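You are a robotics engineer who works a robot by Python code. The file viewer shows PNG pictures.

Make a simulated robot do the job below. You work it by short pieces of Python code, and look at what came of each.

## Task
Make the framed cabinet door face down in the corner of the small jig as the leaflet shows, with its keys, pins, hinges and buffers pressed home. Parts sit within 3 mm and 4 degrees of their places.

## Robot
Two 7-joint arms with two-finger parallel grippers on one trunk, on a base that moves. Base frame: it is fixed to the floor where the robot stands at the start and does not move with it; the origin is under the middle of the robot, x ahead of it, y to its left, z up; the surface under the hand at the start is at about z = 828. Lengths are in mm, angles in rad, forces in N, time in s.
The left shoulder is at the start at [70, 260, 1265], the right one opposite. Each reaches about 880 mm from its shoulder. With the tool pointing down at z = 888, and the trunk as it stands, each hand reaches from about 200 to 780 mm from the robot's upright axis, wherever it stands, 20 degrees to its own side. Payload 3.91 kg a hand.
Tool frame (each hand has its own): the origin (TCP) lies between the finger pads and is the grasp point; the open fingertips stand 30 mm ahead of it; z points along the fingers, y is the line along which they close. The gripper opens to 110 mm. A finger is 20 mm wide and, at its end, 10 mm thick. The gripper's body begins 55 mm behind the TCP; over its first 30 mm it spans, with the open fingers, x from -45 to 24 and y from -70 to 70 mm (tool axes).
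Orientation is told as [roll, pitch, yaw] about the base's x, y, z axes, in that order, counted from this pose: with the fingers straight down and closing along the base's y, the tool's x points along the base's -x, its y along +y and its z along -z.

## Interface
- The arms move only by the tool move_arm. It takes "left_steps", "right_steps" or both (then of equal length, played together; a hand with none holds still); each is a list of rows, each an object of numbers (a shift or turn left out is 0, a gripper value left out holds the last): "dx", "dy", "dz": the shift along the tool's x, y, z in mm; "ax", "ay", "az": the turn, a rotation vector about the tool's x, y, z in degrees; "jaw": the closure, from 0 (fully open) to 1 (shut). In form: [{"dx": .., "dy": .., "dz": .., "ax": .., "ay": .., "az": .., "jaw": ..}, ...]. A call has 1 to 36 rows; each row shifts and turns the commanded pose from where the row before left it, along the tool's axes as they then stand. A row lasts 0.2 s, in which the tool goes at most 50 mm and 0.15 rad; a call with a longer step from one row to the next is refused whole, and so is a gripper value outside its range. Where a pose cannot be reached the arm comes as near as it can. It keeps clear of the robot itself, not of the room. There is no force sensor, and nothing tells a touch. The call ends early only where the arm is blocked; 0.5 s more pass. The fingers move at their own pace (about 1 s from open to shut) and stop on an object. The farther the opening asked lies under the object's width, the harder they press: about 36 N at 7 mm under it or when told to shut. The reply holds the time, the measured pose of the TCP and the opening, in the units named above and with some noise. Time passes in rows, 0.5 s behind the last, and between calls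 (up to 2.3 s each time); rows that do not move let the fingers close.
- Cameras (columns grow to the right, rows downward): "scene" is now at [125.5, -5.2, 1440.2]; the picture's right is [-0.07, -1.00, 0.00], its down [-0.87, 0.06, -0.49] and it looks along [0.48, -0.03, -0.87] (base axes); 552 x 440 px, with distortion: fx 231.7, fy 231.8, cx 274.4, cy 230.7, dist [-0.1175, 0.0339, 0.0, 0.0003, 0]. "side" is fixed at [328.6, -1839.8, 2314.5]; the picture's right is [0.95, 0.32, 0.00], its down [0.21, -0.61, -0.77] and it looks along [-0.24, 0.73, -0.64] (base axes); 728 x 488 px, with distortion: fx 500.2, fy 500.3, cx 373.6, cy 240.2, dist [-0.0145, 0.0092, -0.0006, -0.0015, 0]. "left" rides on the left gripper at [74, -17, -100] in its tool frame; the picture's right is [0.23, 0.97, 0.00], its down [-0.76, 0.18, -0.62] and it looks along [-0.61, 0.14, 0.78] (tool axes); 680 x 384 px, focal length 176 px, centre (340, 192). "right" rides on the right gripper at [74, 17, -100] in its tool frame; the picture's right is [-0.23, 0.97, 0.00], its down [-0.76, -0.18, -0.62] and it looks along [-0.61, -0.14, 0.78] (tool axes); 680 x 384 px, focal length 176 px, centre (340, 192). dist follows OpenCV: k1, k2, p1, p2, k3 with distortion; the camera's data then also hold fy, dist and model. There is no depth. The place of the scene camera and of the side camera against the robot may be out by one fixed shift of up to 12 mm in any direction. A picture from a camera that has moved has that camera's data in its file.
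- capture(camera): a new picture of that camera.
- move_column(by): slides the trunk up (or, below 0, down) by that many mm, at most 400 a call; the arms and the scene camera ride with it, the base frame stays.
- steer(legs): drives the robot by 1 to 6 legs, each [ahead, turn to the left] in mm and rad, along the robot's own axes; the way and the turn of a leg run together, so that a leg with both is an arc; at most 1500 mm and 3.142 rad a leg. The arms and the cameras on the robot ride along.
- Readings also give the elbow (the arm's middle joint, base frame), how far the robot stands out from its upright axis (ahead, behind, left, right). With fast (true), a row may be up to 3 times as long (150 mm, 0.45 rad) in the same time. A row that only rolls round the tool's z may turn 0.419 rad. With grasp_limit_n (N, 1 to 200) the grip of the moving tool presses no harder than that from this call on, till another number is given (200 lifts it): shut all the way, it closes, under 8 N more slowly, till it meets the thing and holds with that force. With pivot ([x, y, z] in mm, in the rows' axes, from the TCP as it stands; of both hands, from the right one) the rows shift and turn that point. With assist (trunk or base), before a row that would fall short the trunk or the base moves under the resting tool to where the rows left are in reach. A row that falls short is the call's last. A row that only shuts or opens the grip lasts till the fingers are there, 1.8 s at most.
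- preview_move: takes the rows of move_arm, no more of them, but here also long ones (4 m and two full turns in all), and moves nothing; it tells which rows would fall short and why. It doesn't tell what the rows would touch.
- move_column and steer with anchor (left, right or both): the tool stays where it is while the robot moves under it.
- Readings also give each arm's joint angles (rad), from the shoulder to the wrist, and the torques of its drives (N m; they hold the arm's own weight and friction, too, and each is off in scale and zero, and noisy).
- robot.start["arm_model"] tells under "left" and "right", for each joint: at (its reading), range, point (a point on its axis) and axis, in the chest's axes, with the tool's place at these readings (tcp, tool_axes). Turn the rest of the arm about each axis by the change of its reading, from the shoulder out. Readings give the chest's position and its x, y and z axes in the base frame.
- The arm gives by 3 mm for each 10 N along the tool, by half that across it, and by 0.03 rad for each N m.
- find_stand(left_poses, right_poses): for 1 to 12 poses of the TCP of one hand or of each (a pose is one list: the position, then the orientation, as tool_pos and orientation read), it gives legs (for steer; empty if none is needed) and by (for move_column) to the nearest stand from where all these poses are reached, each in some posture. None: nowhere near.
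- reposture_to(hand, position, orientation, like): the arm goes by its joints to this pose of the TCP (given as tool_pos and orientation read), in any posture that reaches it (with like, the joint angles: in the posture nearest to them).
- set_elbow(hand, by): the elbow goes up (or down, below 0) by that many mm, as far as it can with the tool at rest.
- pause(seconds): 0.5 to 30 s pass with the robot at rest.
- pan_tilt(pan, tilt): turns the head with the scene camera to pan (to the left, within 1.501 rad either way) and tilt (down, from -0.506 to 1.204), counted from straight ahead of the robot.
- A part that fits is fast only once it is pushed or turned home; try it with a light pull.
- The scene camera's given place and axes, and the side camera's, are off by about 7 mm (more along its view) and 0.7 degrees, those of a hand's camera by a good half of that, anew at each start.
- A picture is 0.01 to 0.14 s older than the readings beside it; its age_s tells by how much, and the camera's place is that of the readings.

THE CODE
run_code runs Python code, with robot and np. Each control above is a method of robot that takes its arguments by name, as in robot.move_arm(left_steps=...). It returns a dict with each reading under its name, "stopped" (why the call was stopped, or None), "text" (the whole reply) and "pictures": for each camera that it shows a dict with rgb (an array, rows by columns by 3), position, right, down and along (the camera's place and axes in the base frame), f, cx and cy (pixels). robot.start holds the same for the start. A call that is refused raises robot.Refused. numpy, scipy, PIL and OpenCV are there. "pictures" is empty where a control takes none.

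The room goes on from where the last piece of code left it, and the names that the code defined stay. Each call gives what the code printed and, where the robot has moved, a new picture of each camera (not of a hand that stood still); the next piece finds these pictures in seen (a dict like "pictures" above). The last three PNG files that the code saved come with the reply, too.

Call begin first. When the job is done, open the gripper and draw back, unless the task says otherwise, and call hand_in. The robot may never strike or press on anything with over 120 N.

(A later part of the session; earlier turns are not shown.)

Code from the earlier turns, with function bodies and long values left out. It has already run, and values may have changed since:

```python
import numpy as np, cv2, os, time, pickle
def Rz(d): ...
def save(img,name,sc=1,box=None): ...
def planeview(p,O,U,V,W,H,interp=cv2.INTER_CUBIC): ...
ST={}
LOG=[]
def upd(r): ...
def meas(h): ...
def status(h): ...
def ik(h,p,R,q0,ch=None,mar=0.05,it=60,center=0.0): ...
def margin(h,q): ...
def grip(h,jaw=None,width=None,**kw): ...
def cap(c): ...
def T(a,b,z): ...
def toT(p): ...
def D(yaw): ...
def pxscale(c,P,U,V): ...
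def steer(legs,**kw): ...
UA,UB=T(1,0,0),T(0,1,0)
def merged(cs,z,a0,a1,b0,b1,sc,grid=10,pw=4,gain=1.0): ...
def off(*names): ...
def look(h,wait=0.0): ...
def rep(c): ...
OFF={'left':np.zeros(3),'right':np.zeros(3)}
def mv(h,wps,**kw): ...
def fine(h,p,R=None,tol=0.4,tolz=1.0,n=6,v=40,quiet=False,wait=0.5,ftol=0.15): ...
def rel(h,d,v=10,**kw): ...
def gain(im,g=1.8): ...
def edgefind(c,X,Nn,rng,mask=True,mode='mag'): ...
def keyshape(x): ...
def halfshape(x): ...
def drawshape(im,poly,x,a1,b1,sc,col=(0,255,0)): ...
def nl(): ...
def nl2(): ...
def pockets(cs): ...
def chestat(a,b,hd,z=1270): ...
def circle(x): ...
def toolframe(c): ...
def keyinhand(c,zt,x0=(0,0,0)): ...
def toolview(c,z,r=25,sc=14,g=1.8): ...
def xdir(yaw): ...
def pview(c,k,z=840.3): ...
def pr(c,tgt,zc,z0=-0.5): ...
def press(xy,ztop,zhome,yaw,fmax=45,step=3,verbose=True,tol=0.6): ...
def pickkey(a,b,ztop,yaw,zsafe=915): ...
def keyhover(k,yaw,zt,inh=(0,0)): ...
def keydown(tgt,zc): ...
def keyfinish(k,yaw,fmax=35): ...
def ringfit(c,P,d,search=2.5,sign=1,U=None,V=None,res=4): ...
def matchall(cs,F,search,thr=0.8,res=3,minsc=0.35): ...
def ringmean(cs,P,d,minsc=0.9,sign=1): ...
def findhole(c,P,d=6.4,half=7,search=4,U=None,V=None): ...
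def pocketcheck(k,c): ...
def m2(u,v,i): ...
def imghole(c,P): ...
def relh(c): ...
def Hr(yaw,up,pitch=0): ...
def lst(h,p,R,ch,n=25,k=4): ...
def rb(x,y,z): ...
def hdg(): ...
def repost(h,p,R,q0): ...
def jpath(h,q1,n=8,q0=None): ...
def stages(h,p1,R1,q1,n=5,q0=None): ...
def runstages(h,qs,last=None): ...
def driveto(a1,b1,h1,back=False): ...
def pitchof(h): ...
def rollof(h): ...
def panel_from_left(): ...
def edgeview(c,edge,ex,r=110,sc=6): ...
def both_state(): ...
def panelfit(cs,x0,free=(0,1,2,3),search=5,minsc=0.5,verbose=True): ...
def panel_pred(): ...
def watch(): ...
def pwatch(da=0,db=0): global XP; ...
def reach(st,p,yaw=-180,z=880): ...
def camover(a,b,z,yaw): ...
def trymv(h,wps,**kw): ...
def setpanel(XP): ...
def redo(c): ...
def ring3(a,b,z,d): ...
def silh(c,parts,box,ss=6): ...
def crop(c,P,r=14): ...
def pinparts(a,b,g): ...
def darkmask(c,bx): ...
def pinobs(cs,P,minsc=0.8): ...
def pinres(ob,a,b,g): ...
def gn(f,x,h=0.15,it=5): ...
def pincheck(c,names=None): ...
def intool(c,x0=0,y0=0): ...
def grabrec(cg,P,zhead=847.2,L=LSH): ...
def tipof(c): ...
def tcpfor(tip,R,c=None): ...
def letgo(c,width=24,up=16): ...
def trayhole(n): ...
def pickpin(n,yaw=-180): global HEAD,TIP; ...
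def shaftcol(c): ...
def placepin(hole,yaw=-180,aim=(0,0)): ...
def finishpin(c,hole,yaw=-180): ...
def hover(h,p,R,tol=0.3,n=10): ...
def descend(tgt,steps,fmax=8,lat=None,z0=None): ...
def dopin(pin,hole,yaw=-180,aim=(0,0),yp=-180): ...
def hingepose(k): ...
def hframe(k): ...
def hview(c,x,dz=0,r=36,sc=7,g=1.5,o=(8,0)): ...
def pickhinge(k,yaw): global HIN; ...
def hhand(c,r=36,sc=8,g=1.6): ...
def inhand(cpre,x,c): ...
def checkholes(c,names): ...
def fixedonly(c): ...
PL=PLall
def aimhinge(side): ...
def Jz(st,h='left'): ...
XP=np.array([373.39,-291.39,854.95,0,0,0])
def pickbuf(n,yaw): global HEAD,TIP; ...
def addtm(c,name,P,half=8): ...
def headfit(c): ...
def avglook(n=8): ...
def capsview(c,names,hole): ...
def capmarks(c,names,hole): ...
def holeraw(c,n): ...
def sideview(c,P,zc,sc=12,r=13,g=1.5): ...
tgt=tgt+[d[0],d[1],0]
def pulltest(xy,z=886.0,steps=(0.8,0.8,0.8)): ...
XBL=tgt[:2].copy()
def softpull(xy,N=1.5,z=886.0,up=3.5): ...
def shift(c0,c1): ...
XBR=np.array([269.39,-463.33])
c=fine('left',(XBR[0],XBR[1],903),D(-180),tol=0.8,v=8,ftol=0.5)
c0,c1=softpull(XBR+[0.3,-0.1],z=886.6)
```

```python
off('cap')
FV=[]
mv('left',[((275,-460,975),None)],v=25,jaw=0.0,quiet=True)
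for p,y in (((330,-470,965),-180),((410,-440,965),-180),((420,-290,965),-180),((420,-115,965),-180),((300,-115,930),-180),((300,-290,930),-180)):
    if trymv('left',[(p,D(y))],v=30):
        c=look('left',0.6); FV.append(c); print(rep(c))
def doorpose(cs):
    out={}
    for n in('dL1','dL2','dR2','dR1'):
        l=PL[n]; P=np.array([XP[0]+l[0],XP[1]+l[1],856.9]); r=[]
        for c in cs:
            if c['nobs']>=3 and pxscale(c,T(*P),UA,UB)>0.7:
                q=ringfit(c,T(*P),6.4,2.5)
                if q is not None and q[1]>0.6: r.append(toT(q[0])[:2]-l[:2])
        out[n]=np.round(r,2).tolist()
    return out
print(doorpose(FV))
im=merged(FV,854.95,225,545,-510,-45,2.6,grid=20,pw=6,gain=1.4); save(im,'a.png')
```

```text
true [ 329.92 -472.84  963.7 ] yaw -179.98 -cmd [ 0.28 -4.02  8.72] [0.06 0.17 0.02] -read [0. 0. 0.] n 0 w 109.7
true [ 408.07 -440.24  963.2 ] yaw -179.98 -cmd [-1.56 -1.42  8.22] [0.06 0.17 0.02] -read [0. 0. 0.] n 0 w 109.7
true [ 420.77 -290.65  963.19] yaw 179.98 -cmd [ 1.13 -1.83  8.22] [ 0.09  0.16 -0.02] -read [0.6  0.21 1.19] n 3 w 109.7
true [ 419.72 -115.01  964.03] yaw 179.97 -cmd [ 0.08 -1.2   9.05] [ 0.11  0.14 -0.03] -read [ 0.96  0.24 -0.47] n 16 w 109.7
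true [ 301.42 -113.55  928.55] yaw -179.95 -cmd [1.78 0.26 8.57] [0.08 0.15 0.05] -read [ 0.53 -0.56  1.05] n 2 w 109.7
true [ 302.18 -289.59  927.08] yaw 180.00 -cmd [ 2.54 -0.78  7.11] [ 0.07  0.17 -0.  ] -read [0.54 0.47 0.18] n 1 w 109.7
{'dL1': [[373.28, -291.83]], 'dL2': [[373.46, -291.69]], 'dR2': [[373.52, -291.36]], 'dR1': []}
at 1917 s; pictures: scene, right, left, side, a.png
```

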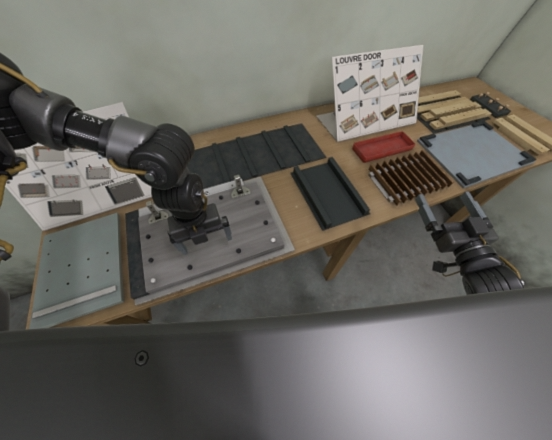

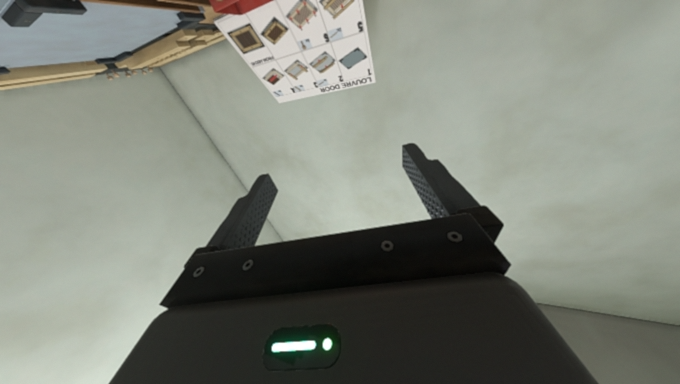

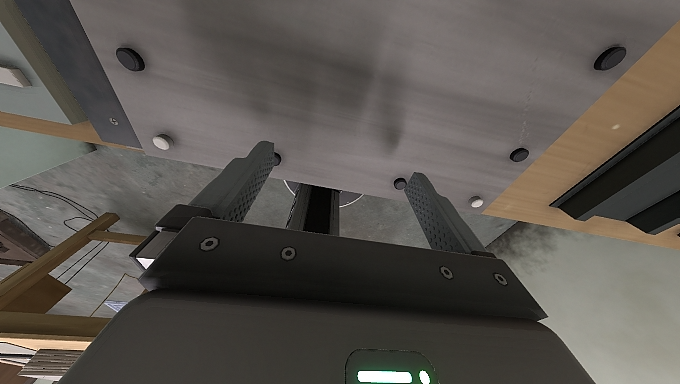

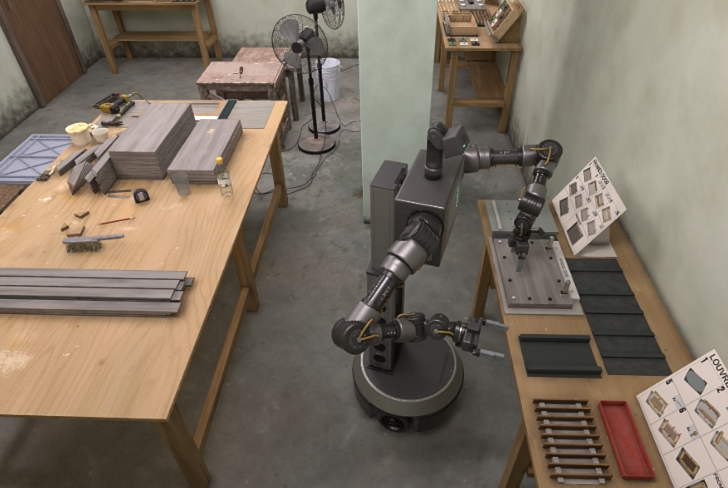

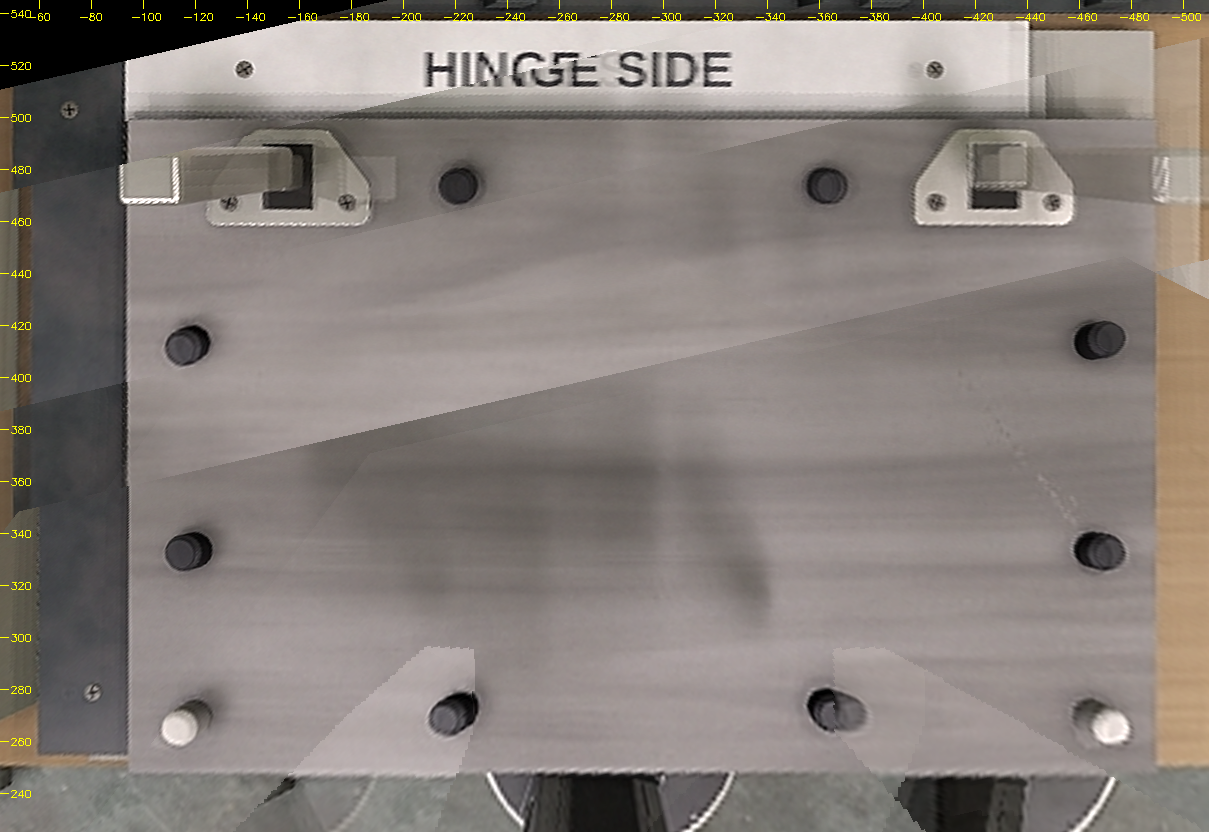

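```python
R=D(-90)
mv('left',[((320,-380,945),D(-140)),((380,-508,940),R)],v=30,jaw=1.0,quiet=True)
c=fine('left',(380,-507,895),R,tol=1.0,v=15,ftol=0.5)
c=fine('left',(380,-506,867),R,tol=0.8,v=6,ftol=0.5); b0=toT(OFF['left'])[1]
for i in range(10):
    rel('left',(0.2,1.5,0),v=1,check=False); c=look('left',0.5); p=toT(c['true'][0]); e=p[1]-toT(c['cmd'][0])[1]-b0
    print(np.round(p,1),'lag %.1f'%e,'n',c['nobs'],ST['left_joint torques'][:4])
    if e<-3.6: break
cpush=c
rel('left',(0,e-6,0),v=2,check=False); rel('left',(0,0,90),v=15)
mv('left',[((420,-290,965),D(-180)),((420,-115,965),D(-180))],v=30,jaw=0.0,quiet=True); c1=look('left',0.6)
mv('left',[((430,-330,965),D(-180))],v=30,quiet=True); c2=look('left',0.6); print(doorpose([c1,c2]))
```

```text
left fine 5 err [-0.61 -0.2  -0.2 ] true [ 379.39 -507.2   894.8 ] yaw -89.79 -cmd [ 0.62 -2.23  8.6 ] [ 0.06 -0.11  0.39] -read [ 0. -0.  0.] n 0 w 0.0
left fine 2 err [ 0.25 -0.1  -0.3 ] true [ 380.25 -506.1   866.7 ] yaw -90.31 -cmd [ 0.69 -1.81  8.51] [ 0.17 -0.06 -0.07] -read [0. 0. 0.] n 0 w 0.0
[ 381.1 -503.8  867.3] lag 0.8 n 1 [20.81, -3.1, 6.95, -2.13]
[ 380.6 -502.2  867.3] lag 0.9 n 1 [21.55, -2.78, 7.33, -1.65]
[ 380.5 -501.6  867.5] lag 0.0 n 1 [21.62, -2.6, 7.22, -1.65]
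[ 381.9 -500.   866.7] lag 0.1 n 1 [21.49, -2.37, 7.33, -1.36]
[ 380.2 -499.4  867.1] lag -0.8 n 1 [21.26, -0.75, 6.05, -1.33]
[ 380.3 -499.3  867.1] lag -2.2 n 1 [21.12, 0.49, 5.44, -1.62]
[ 382.  -498.3  866.9] lag -2.7 n 1 [22.33, -0.01, 5.27, -1.82]
[ 381.8 -497.8  866.6] lag -3.7 n 1 [20.58, 2.16, 3.6, -2.14]
{'dL1': [[373.26, -290.28]], 'dL2': [[373.37, -290.1]], 'dR2': [[373.3, -289.9]], 'dR1': []}
at 1952 s; pictures: scene, left, side
```

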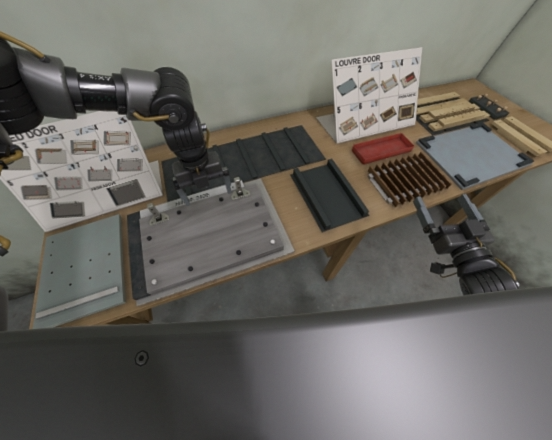

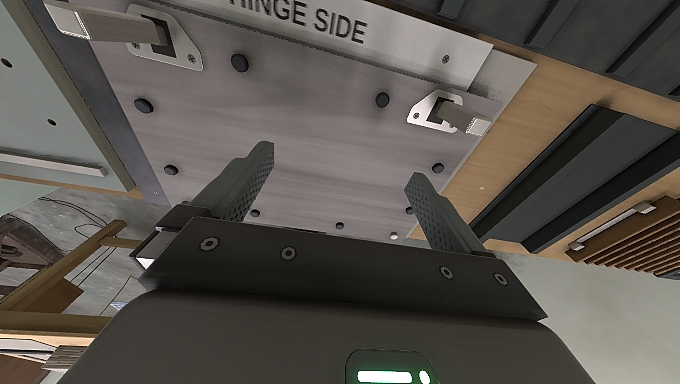

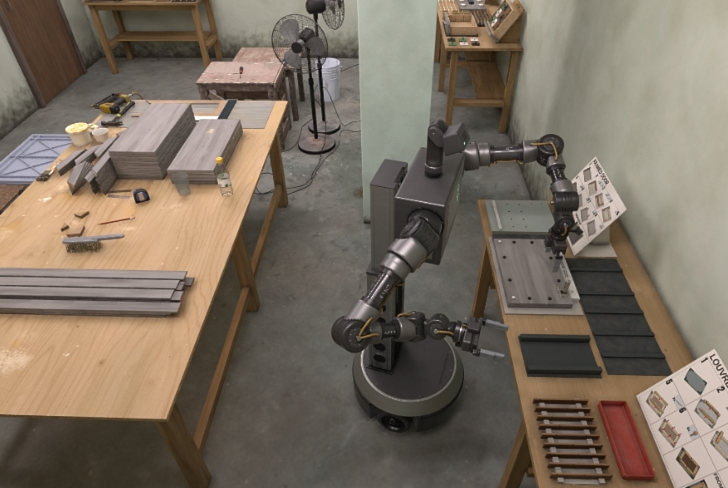

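```python
mv('left',[((370,-330,1040),D(-180))],v=30,quiet=True)
steer([[-200,0]]); OFF['left']=np.zeros(3); OFF['right']=np.zeros(3)
print(status('right'),toT(meas('right')[0]))
for p,yaw in (((150,-450,965),20),((150,-520,965),30),((130,-480,965),25)):
    R=Hr(yaw,1)@Rz(-90); q,e=ik('right',T(*p),R,ST['right_joint angles'],center=0.05); print(p,yaw,np.round(q,2),round(e,2),round(margin('right',q),2))
```

```text
base [-314.  -262.2  -16.6] chest [-314.049 -264.833 1263.8  ] t 1955.5
right t=1955.5 pos [ 155.2 -761.2 1047.4] ori [-35.8 -89.9  36.7] w 110.2 err [0. 0. 0.] rot [0. 0. 0.] q [-0.812, 1.004, -0.094, 2.48, 0.761, -0.253, 0.52] [ -71.435 -773.569 1047.4  ]
(150, -450, 965) 20 [ 0.11  0.37 -0.76  2.03  0.13 -0.33  0.31] 0.0 0.48
(150, -520, 965) 30 [ 0.26  0.66 -0.79  1.97 -0.01 -0.09  0.64] 0.0 0.54
(130, -480, 965) 25 [ 0.14  0.55 -0.79  2.07  0.09 -0.24  0.46] 0.0 0.44
at 1956 s; pictures: scene, right, left, side
```

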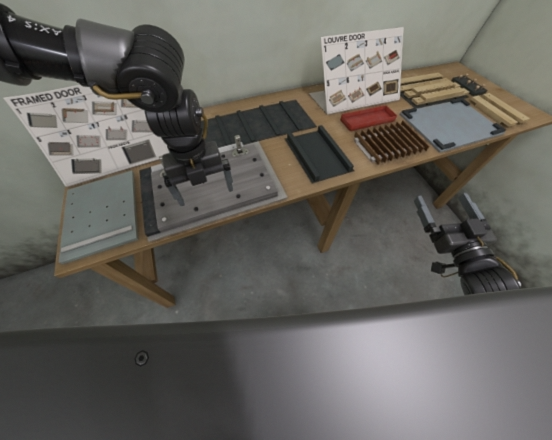

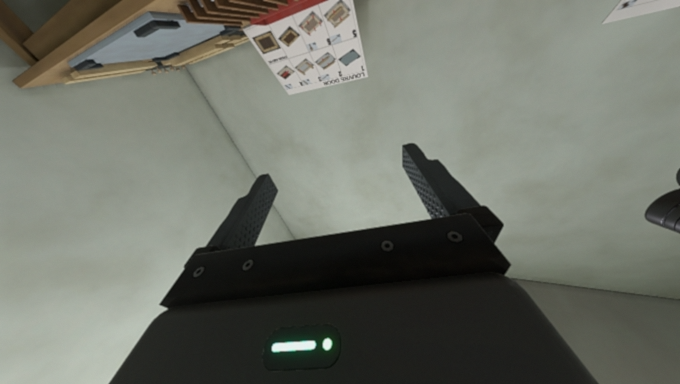

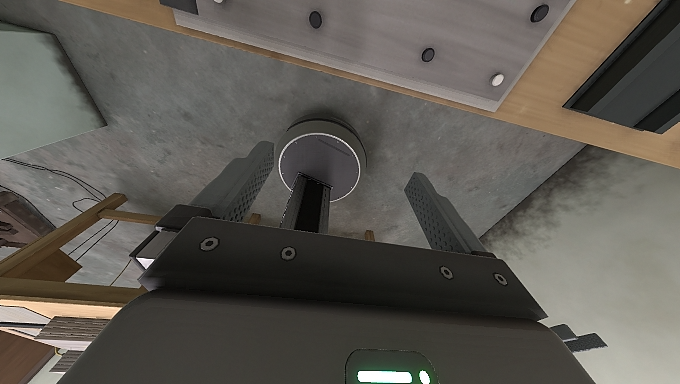

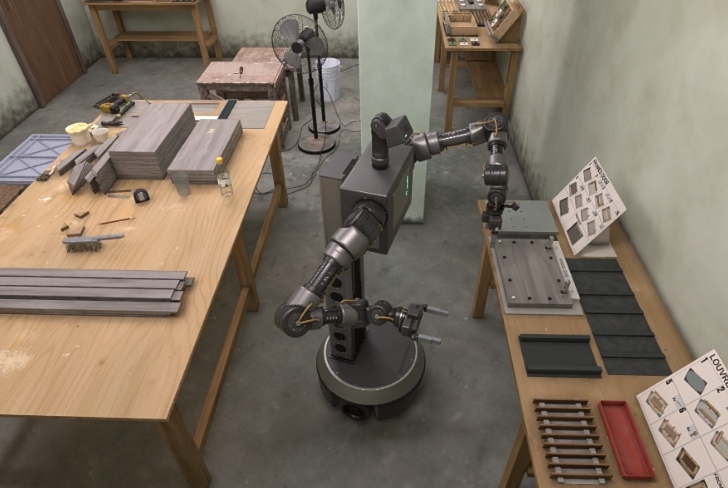

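```python
mv('left',[((150,-100,1060),D(-180))],v=30,quiet=True)
RV=[]
R=Hr(20,1,-18)@Rz(-90)
mv('right',[((60,-600,1000),Hr(5,1,-5)@Rz(-90)),((150,-470,930),R),((195,-450,908),R)],v=25,quiet=True)
c=look('right',0.6); RV.append(c); print(rep(c),toT(c['position']))
R=Hr(15,1,-18)@Rz(-90)
if trymv('right',[((195,-290,908),R)],v=25): c=look('right',0.6); RV.append(c); print(rep(c),toT(c['position']))
ims=[]
for c in RV:
    im=planeview(c,T(260,-70,935),T(0,-1,0)/2.8,np.array([0,0,-1/2.8]),int(440*2.8),int(125*2.8)); ims.append(gain(im,1.7))
save(np.vstack(ims),'a.png')
```

```text
true [ 192.73 -448.03  907.  ] yaw 20.27 -cmd [-2.27  1.97 -1.  ] [-0.1  -0.24 -0.27] -read [0. 0. 0.] n 0 w 110.2 [  75.305 -467.521  866.308]
true [ 195.18 -290.1   910.  ] yaw 14.88 -cmd [ 0.18 -0.1   2.  ] [ 0.09 -0.06  0.1 ] -read [ 0. -0.  0.] n 0 w 110.2 [  76.444 -299.916  869.635]
at 1965 s; pictures: scene, right, left, side, a.png
```

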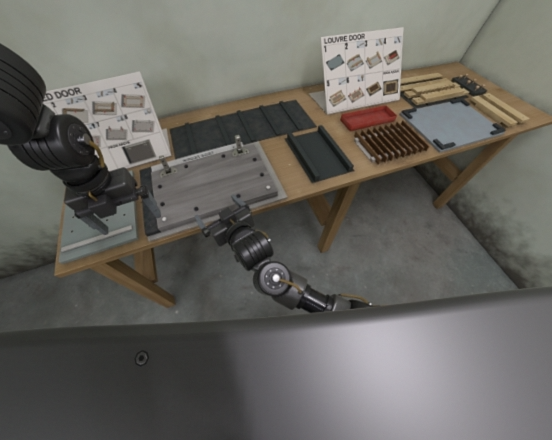

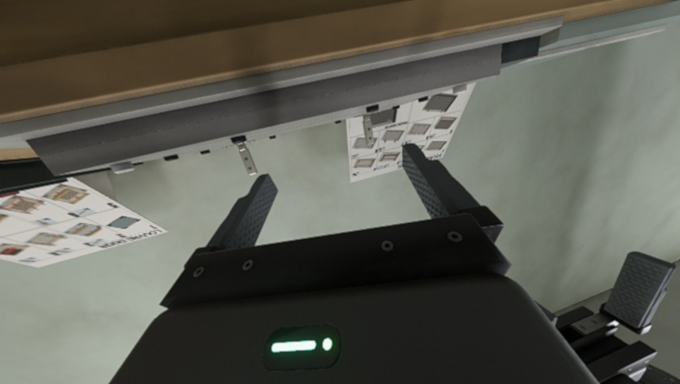

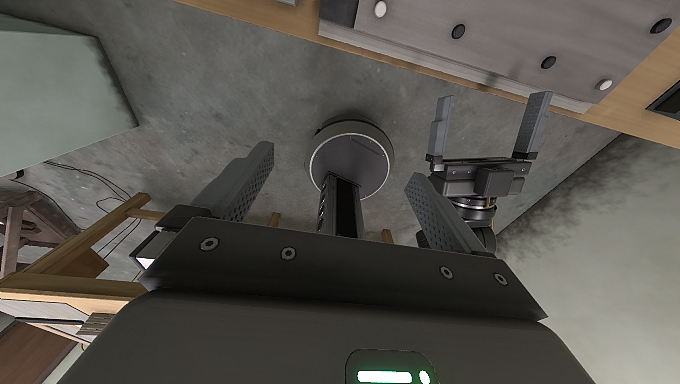

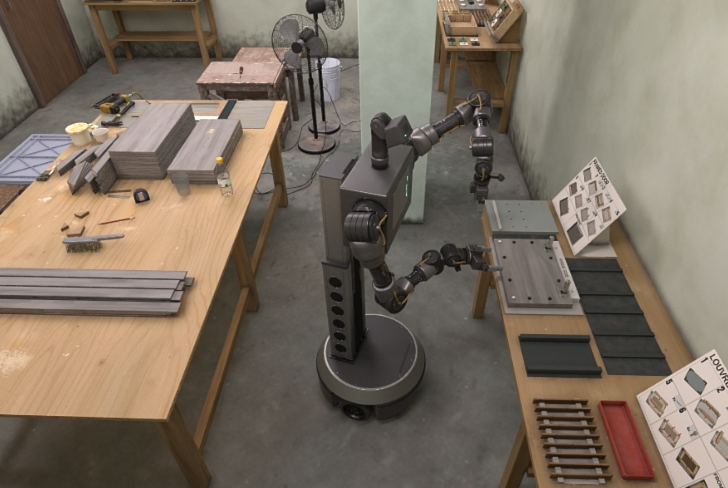

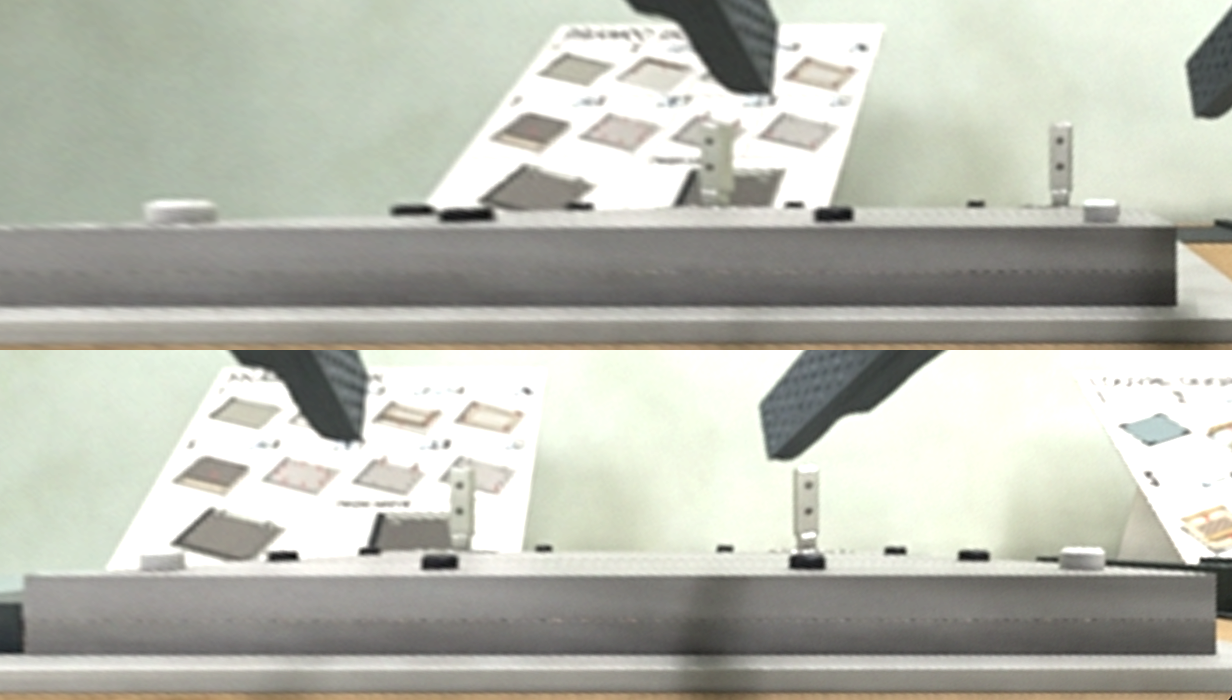

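```python
mv('right',[((150,-330,950),R),((60,-560,1010),Hr(5,1,-5)@Rz(-90))],v=25,quiet=True)
mv('left',[((130,0,1080),D(-180))],v=25,quiet=True)
upd(robot.pause(seconds=2.0)); s=cap('scene'); print(status('left')); print(status('right'))
save(s['rgb'],'a.png',4,box=(40,70,360,290))
```

```text
left t=1971.5 pos [ 124.2   39.1 1081.7] ori [   0.    -0.1 -163.3] w 109.5 err [-0.3  1.5  1.7] rot [-0.   0.1 -0.1] q [2.321, 1.08, -2.199, 2.45, -1.349, 0.253, 0.005]
right t=1971.5 pos [ 217.9 -517.8 1010.7] ori [ -2.1 -85.   23.9] w 110.2 err [-1.4  1.   0.7] rot [-0.2 -0.1  0.1] q [-0.017, 0.663, -0.836, 2.426, 0.59, -0.572, 0.171]
at 1972 s; pictures: scene, right, left, side, a.png
```

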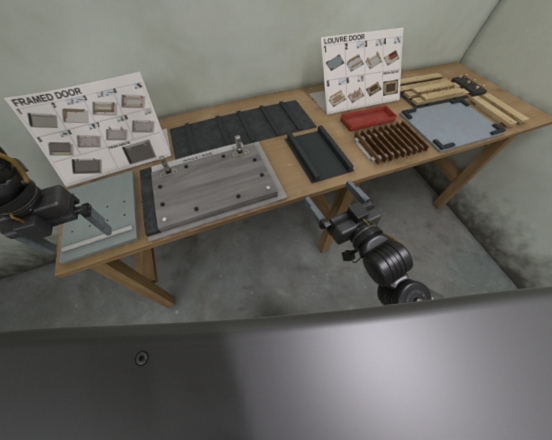

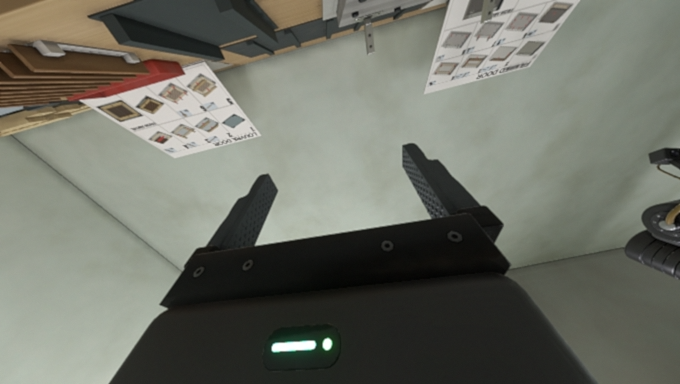

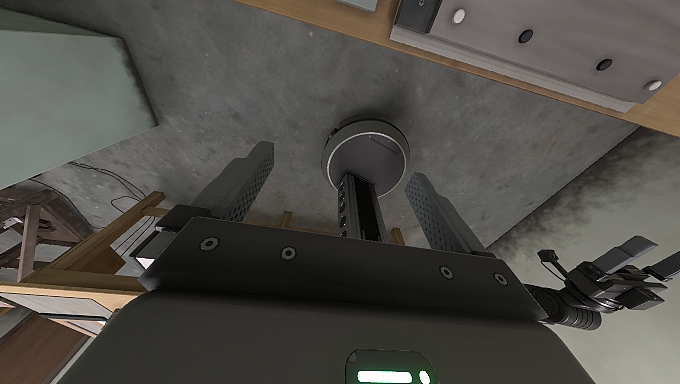

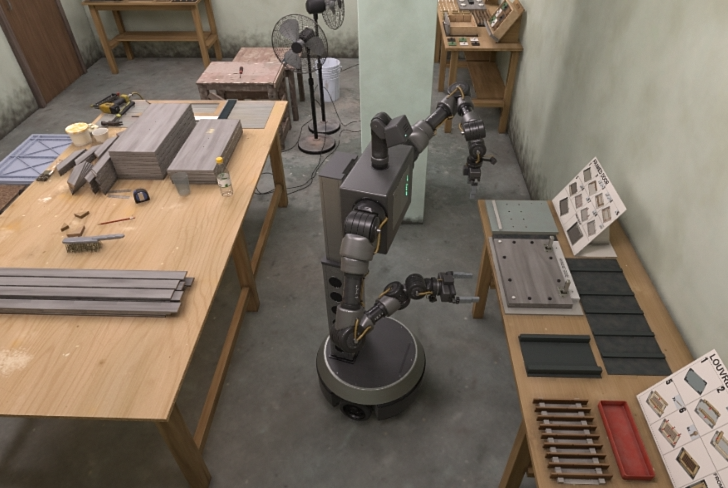

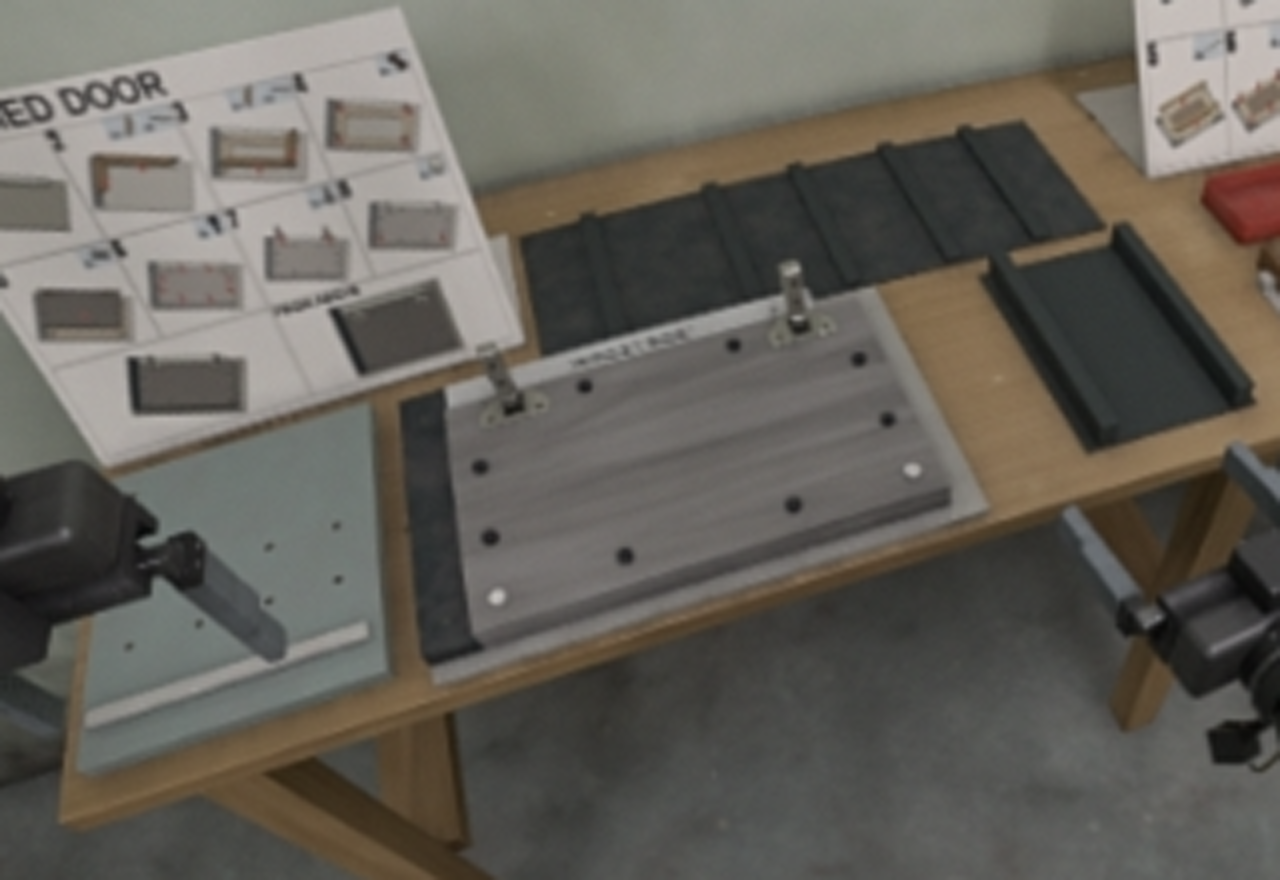

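Request:
hand_in()

```text
Handed in.
```

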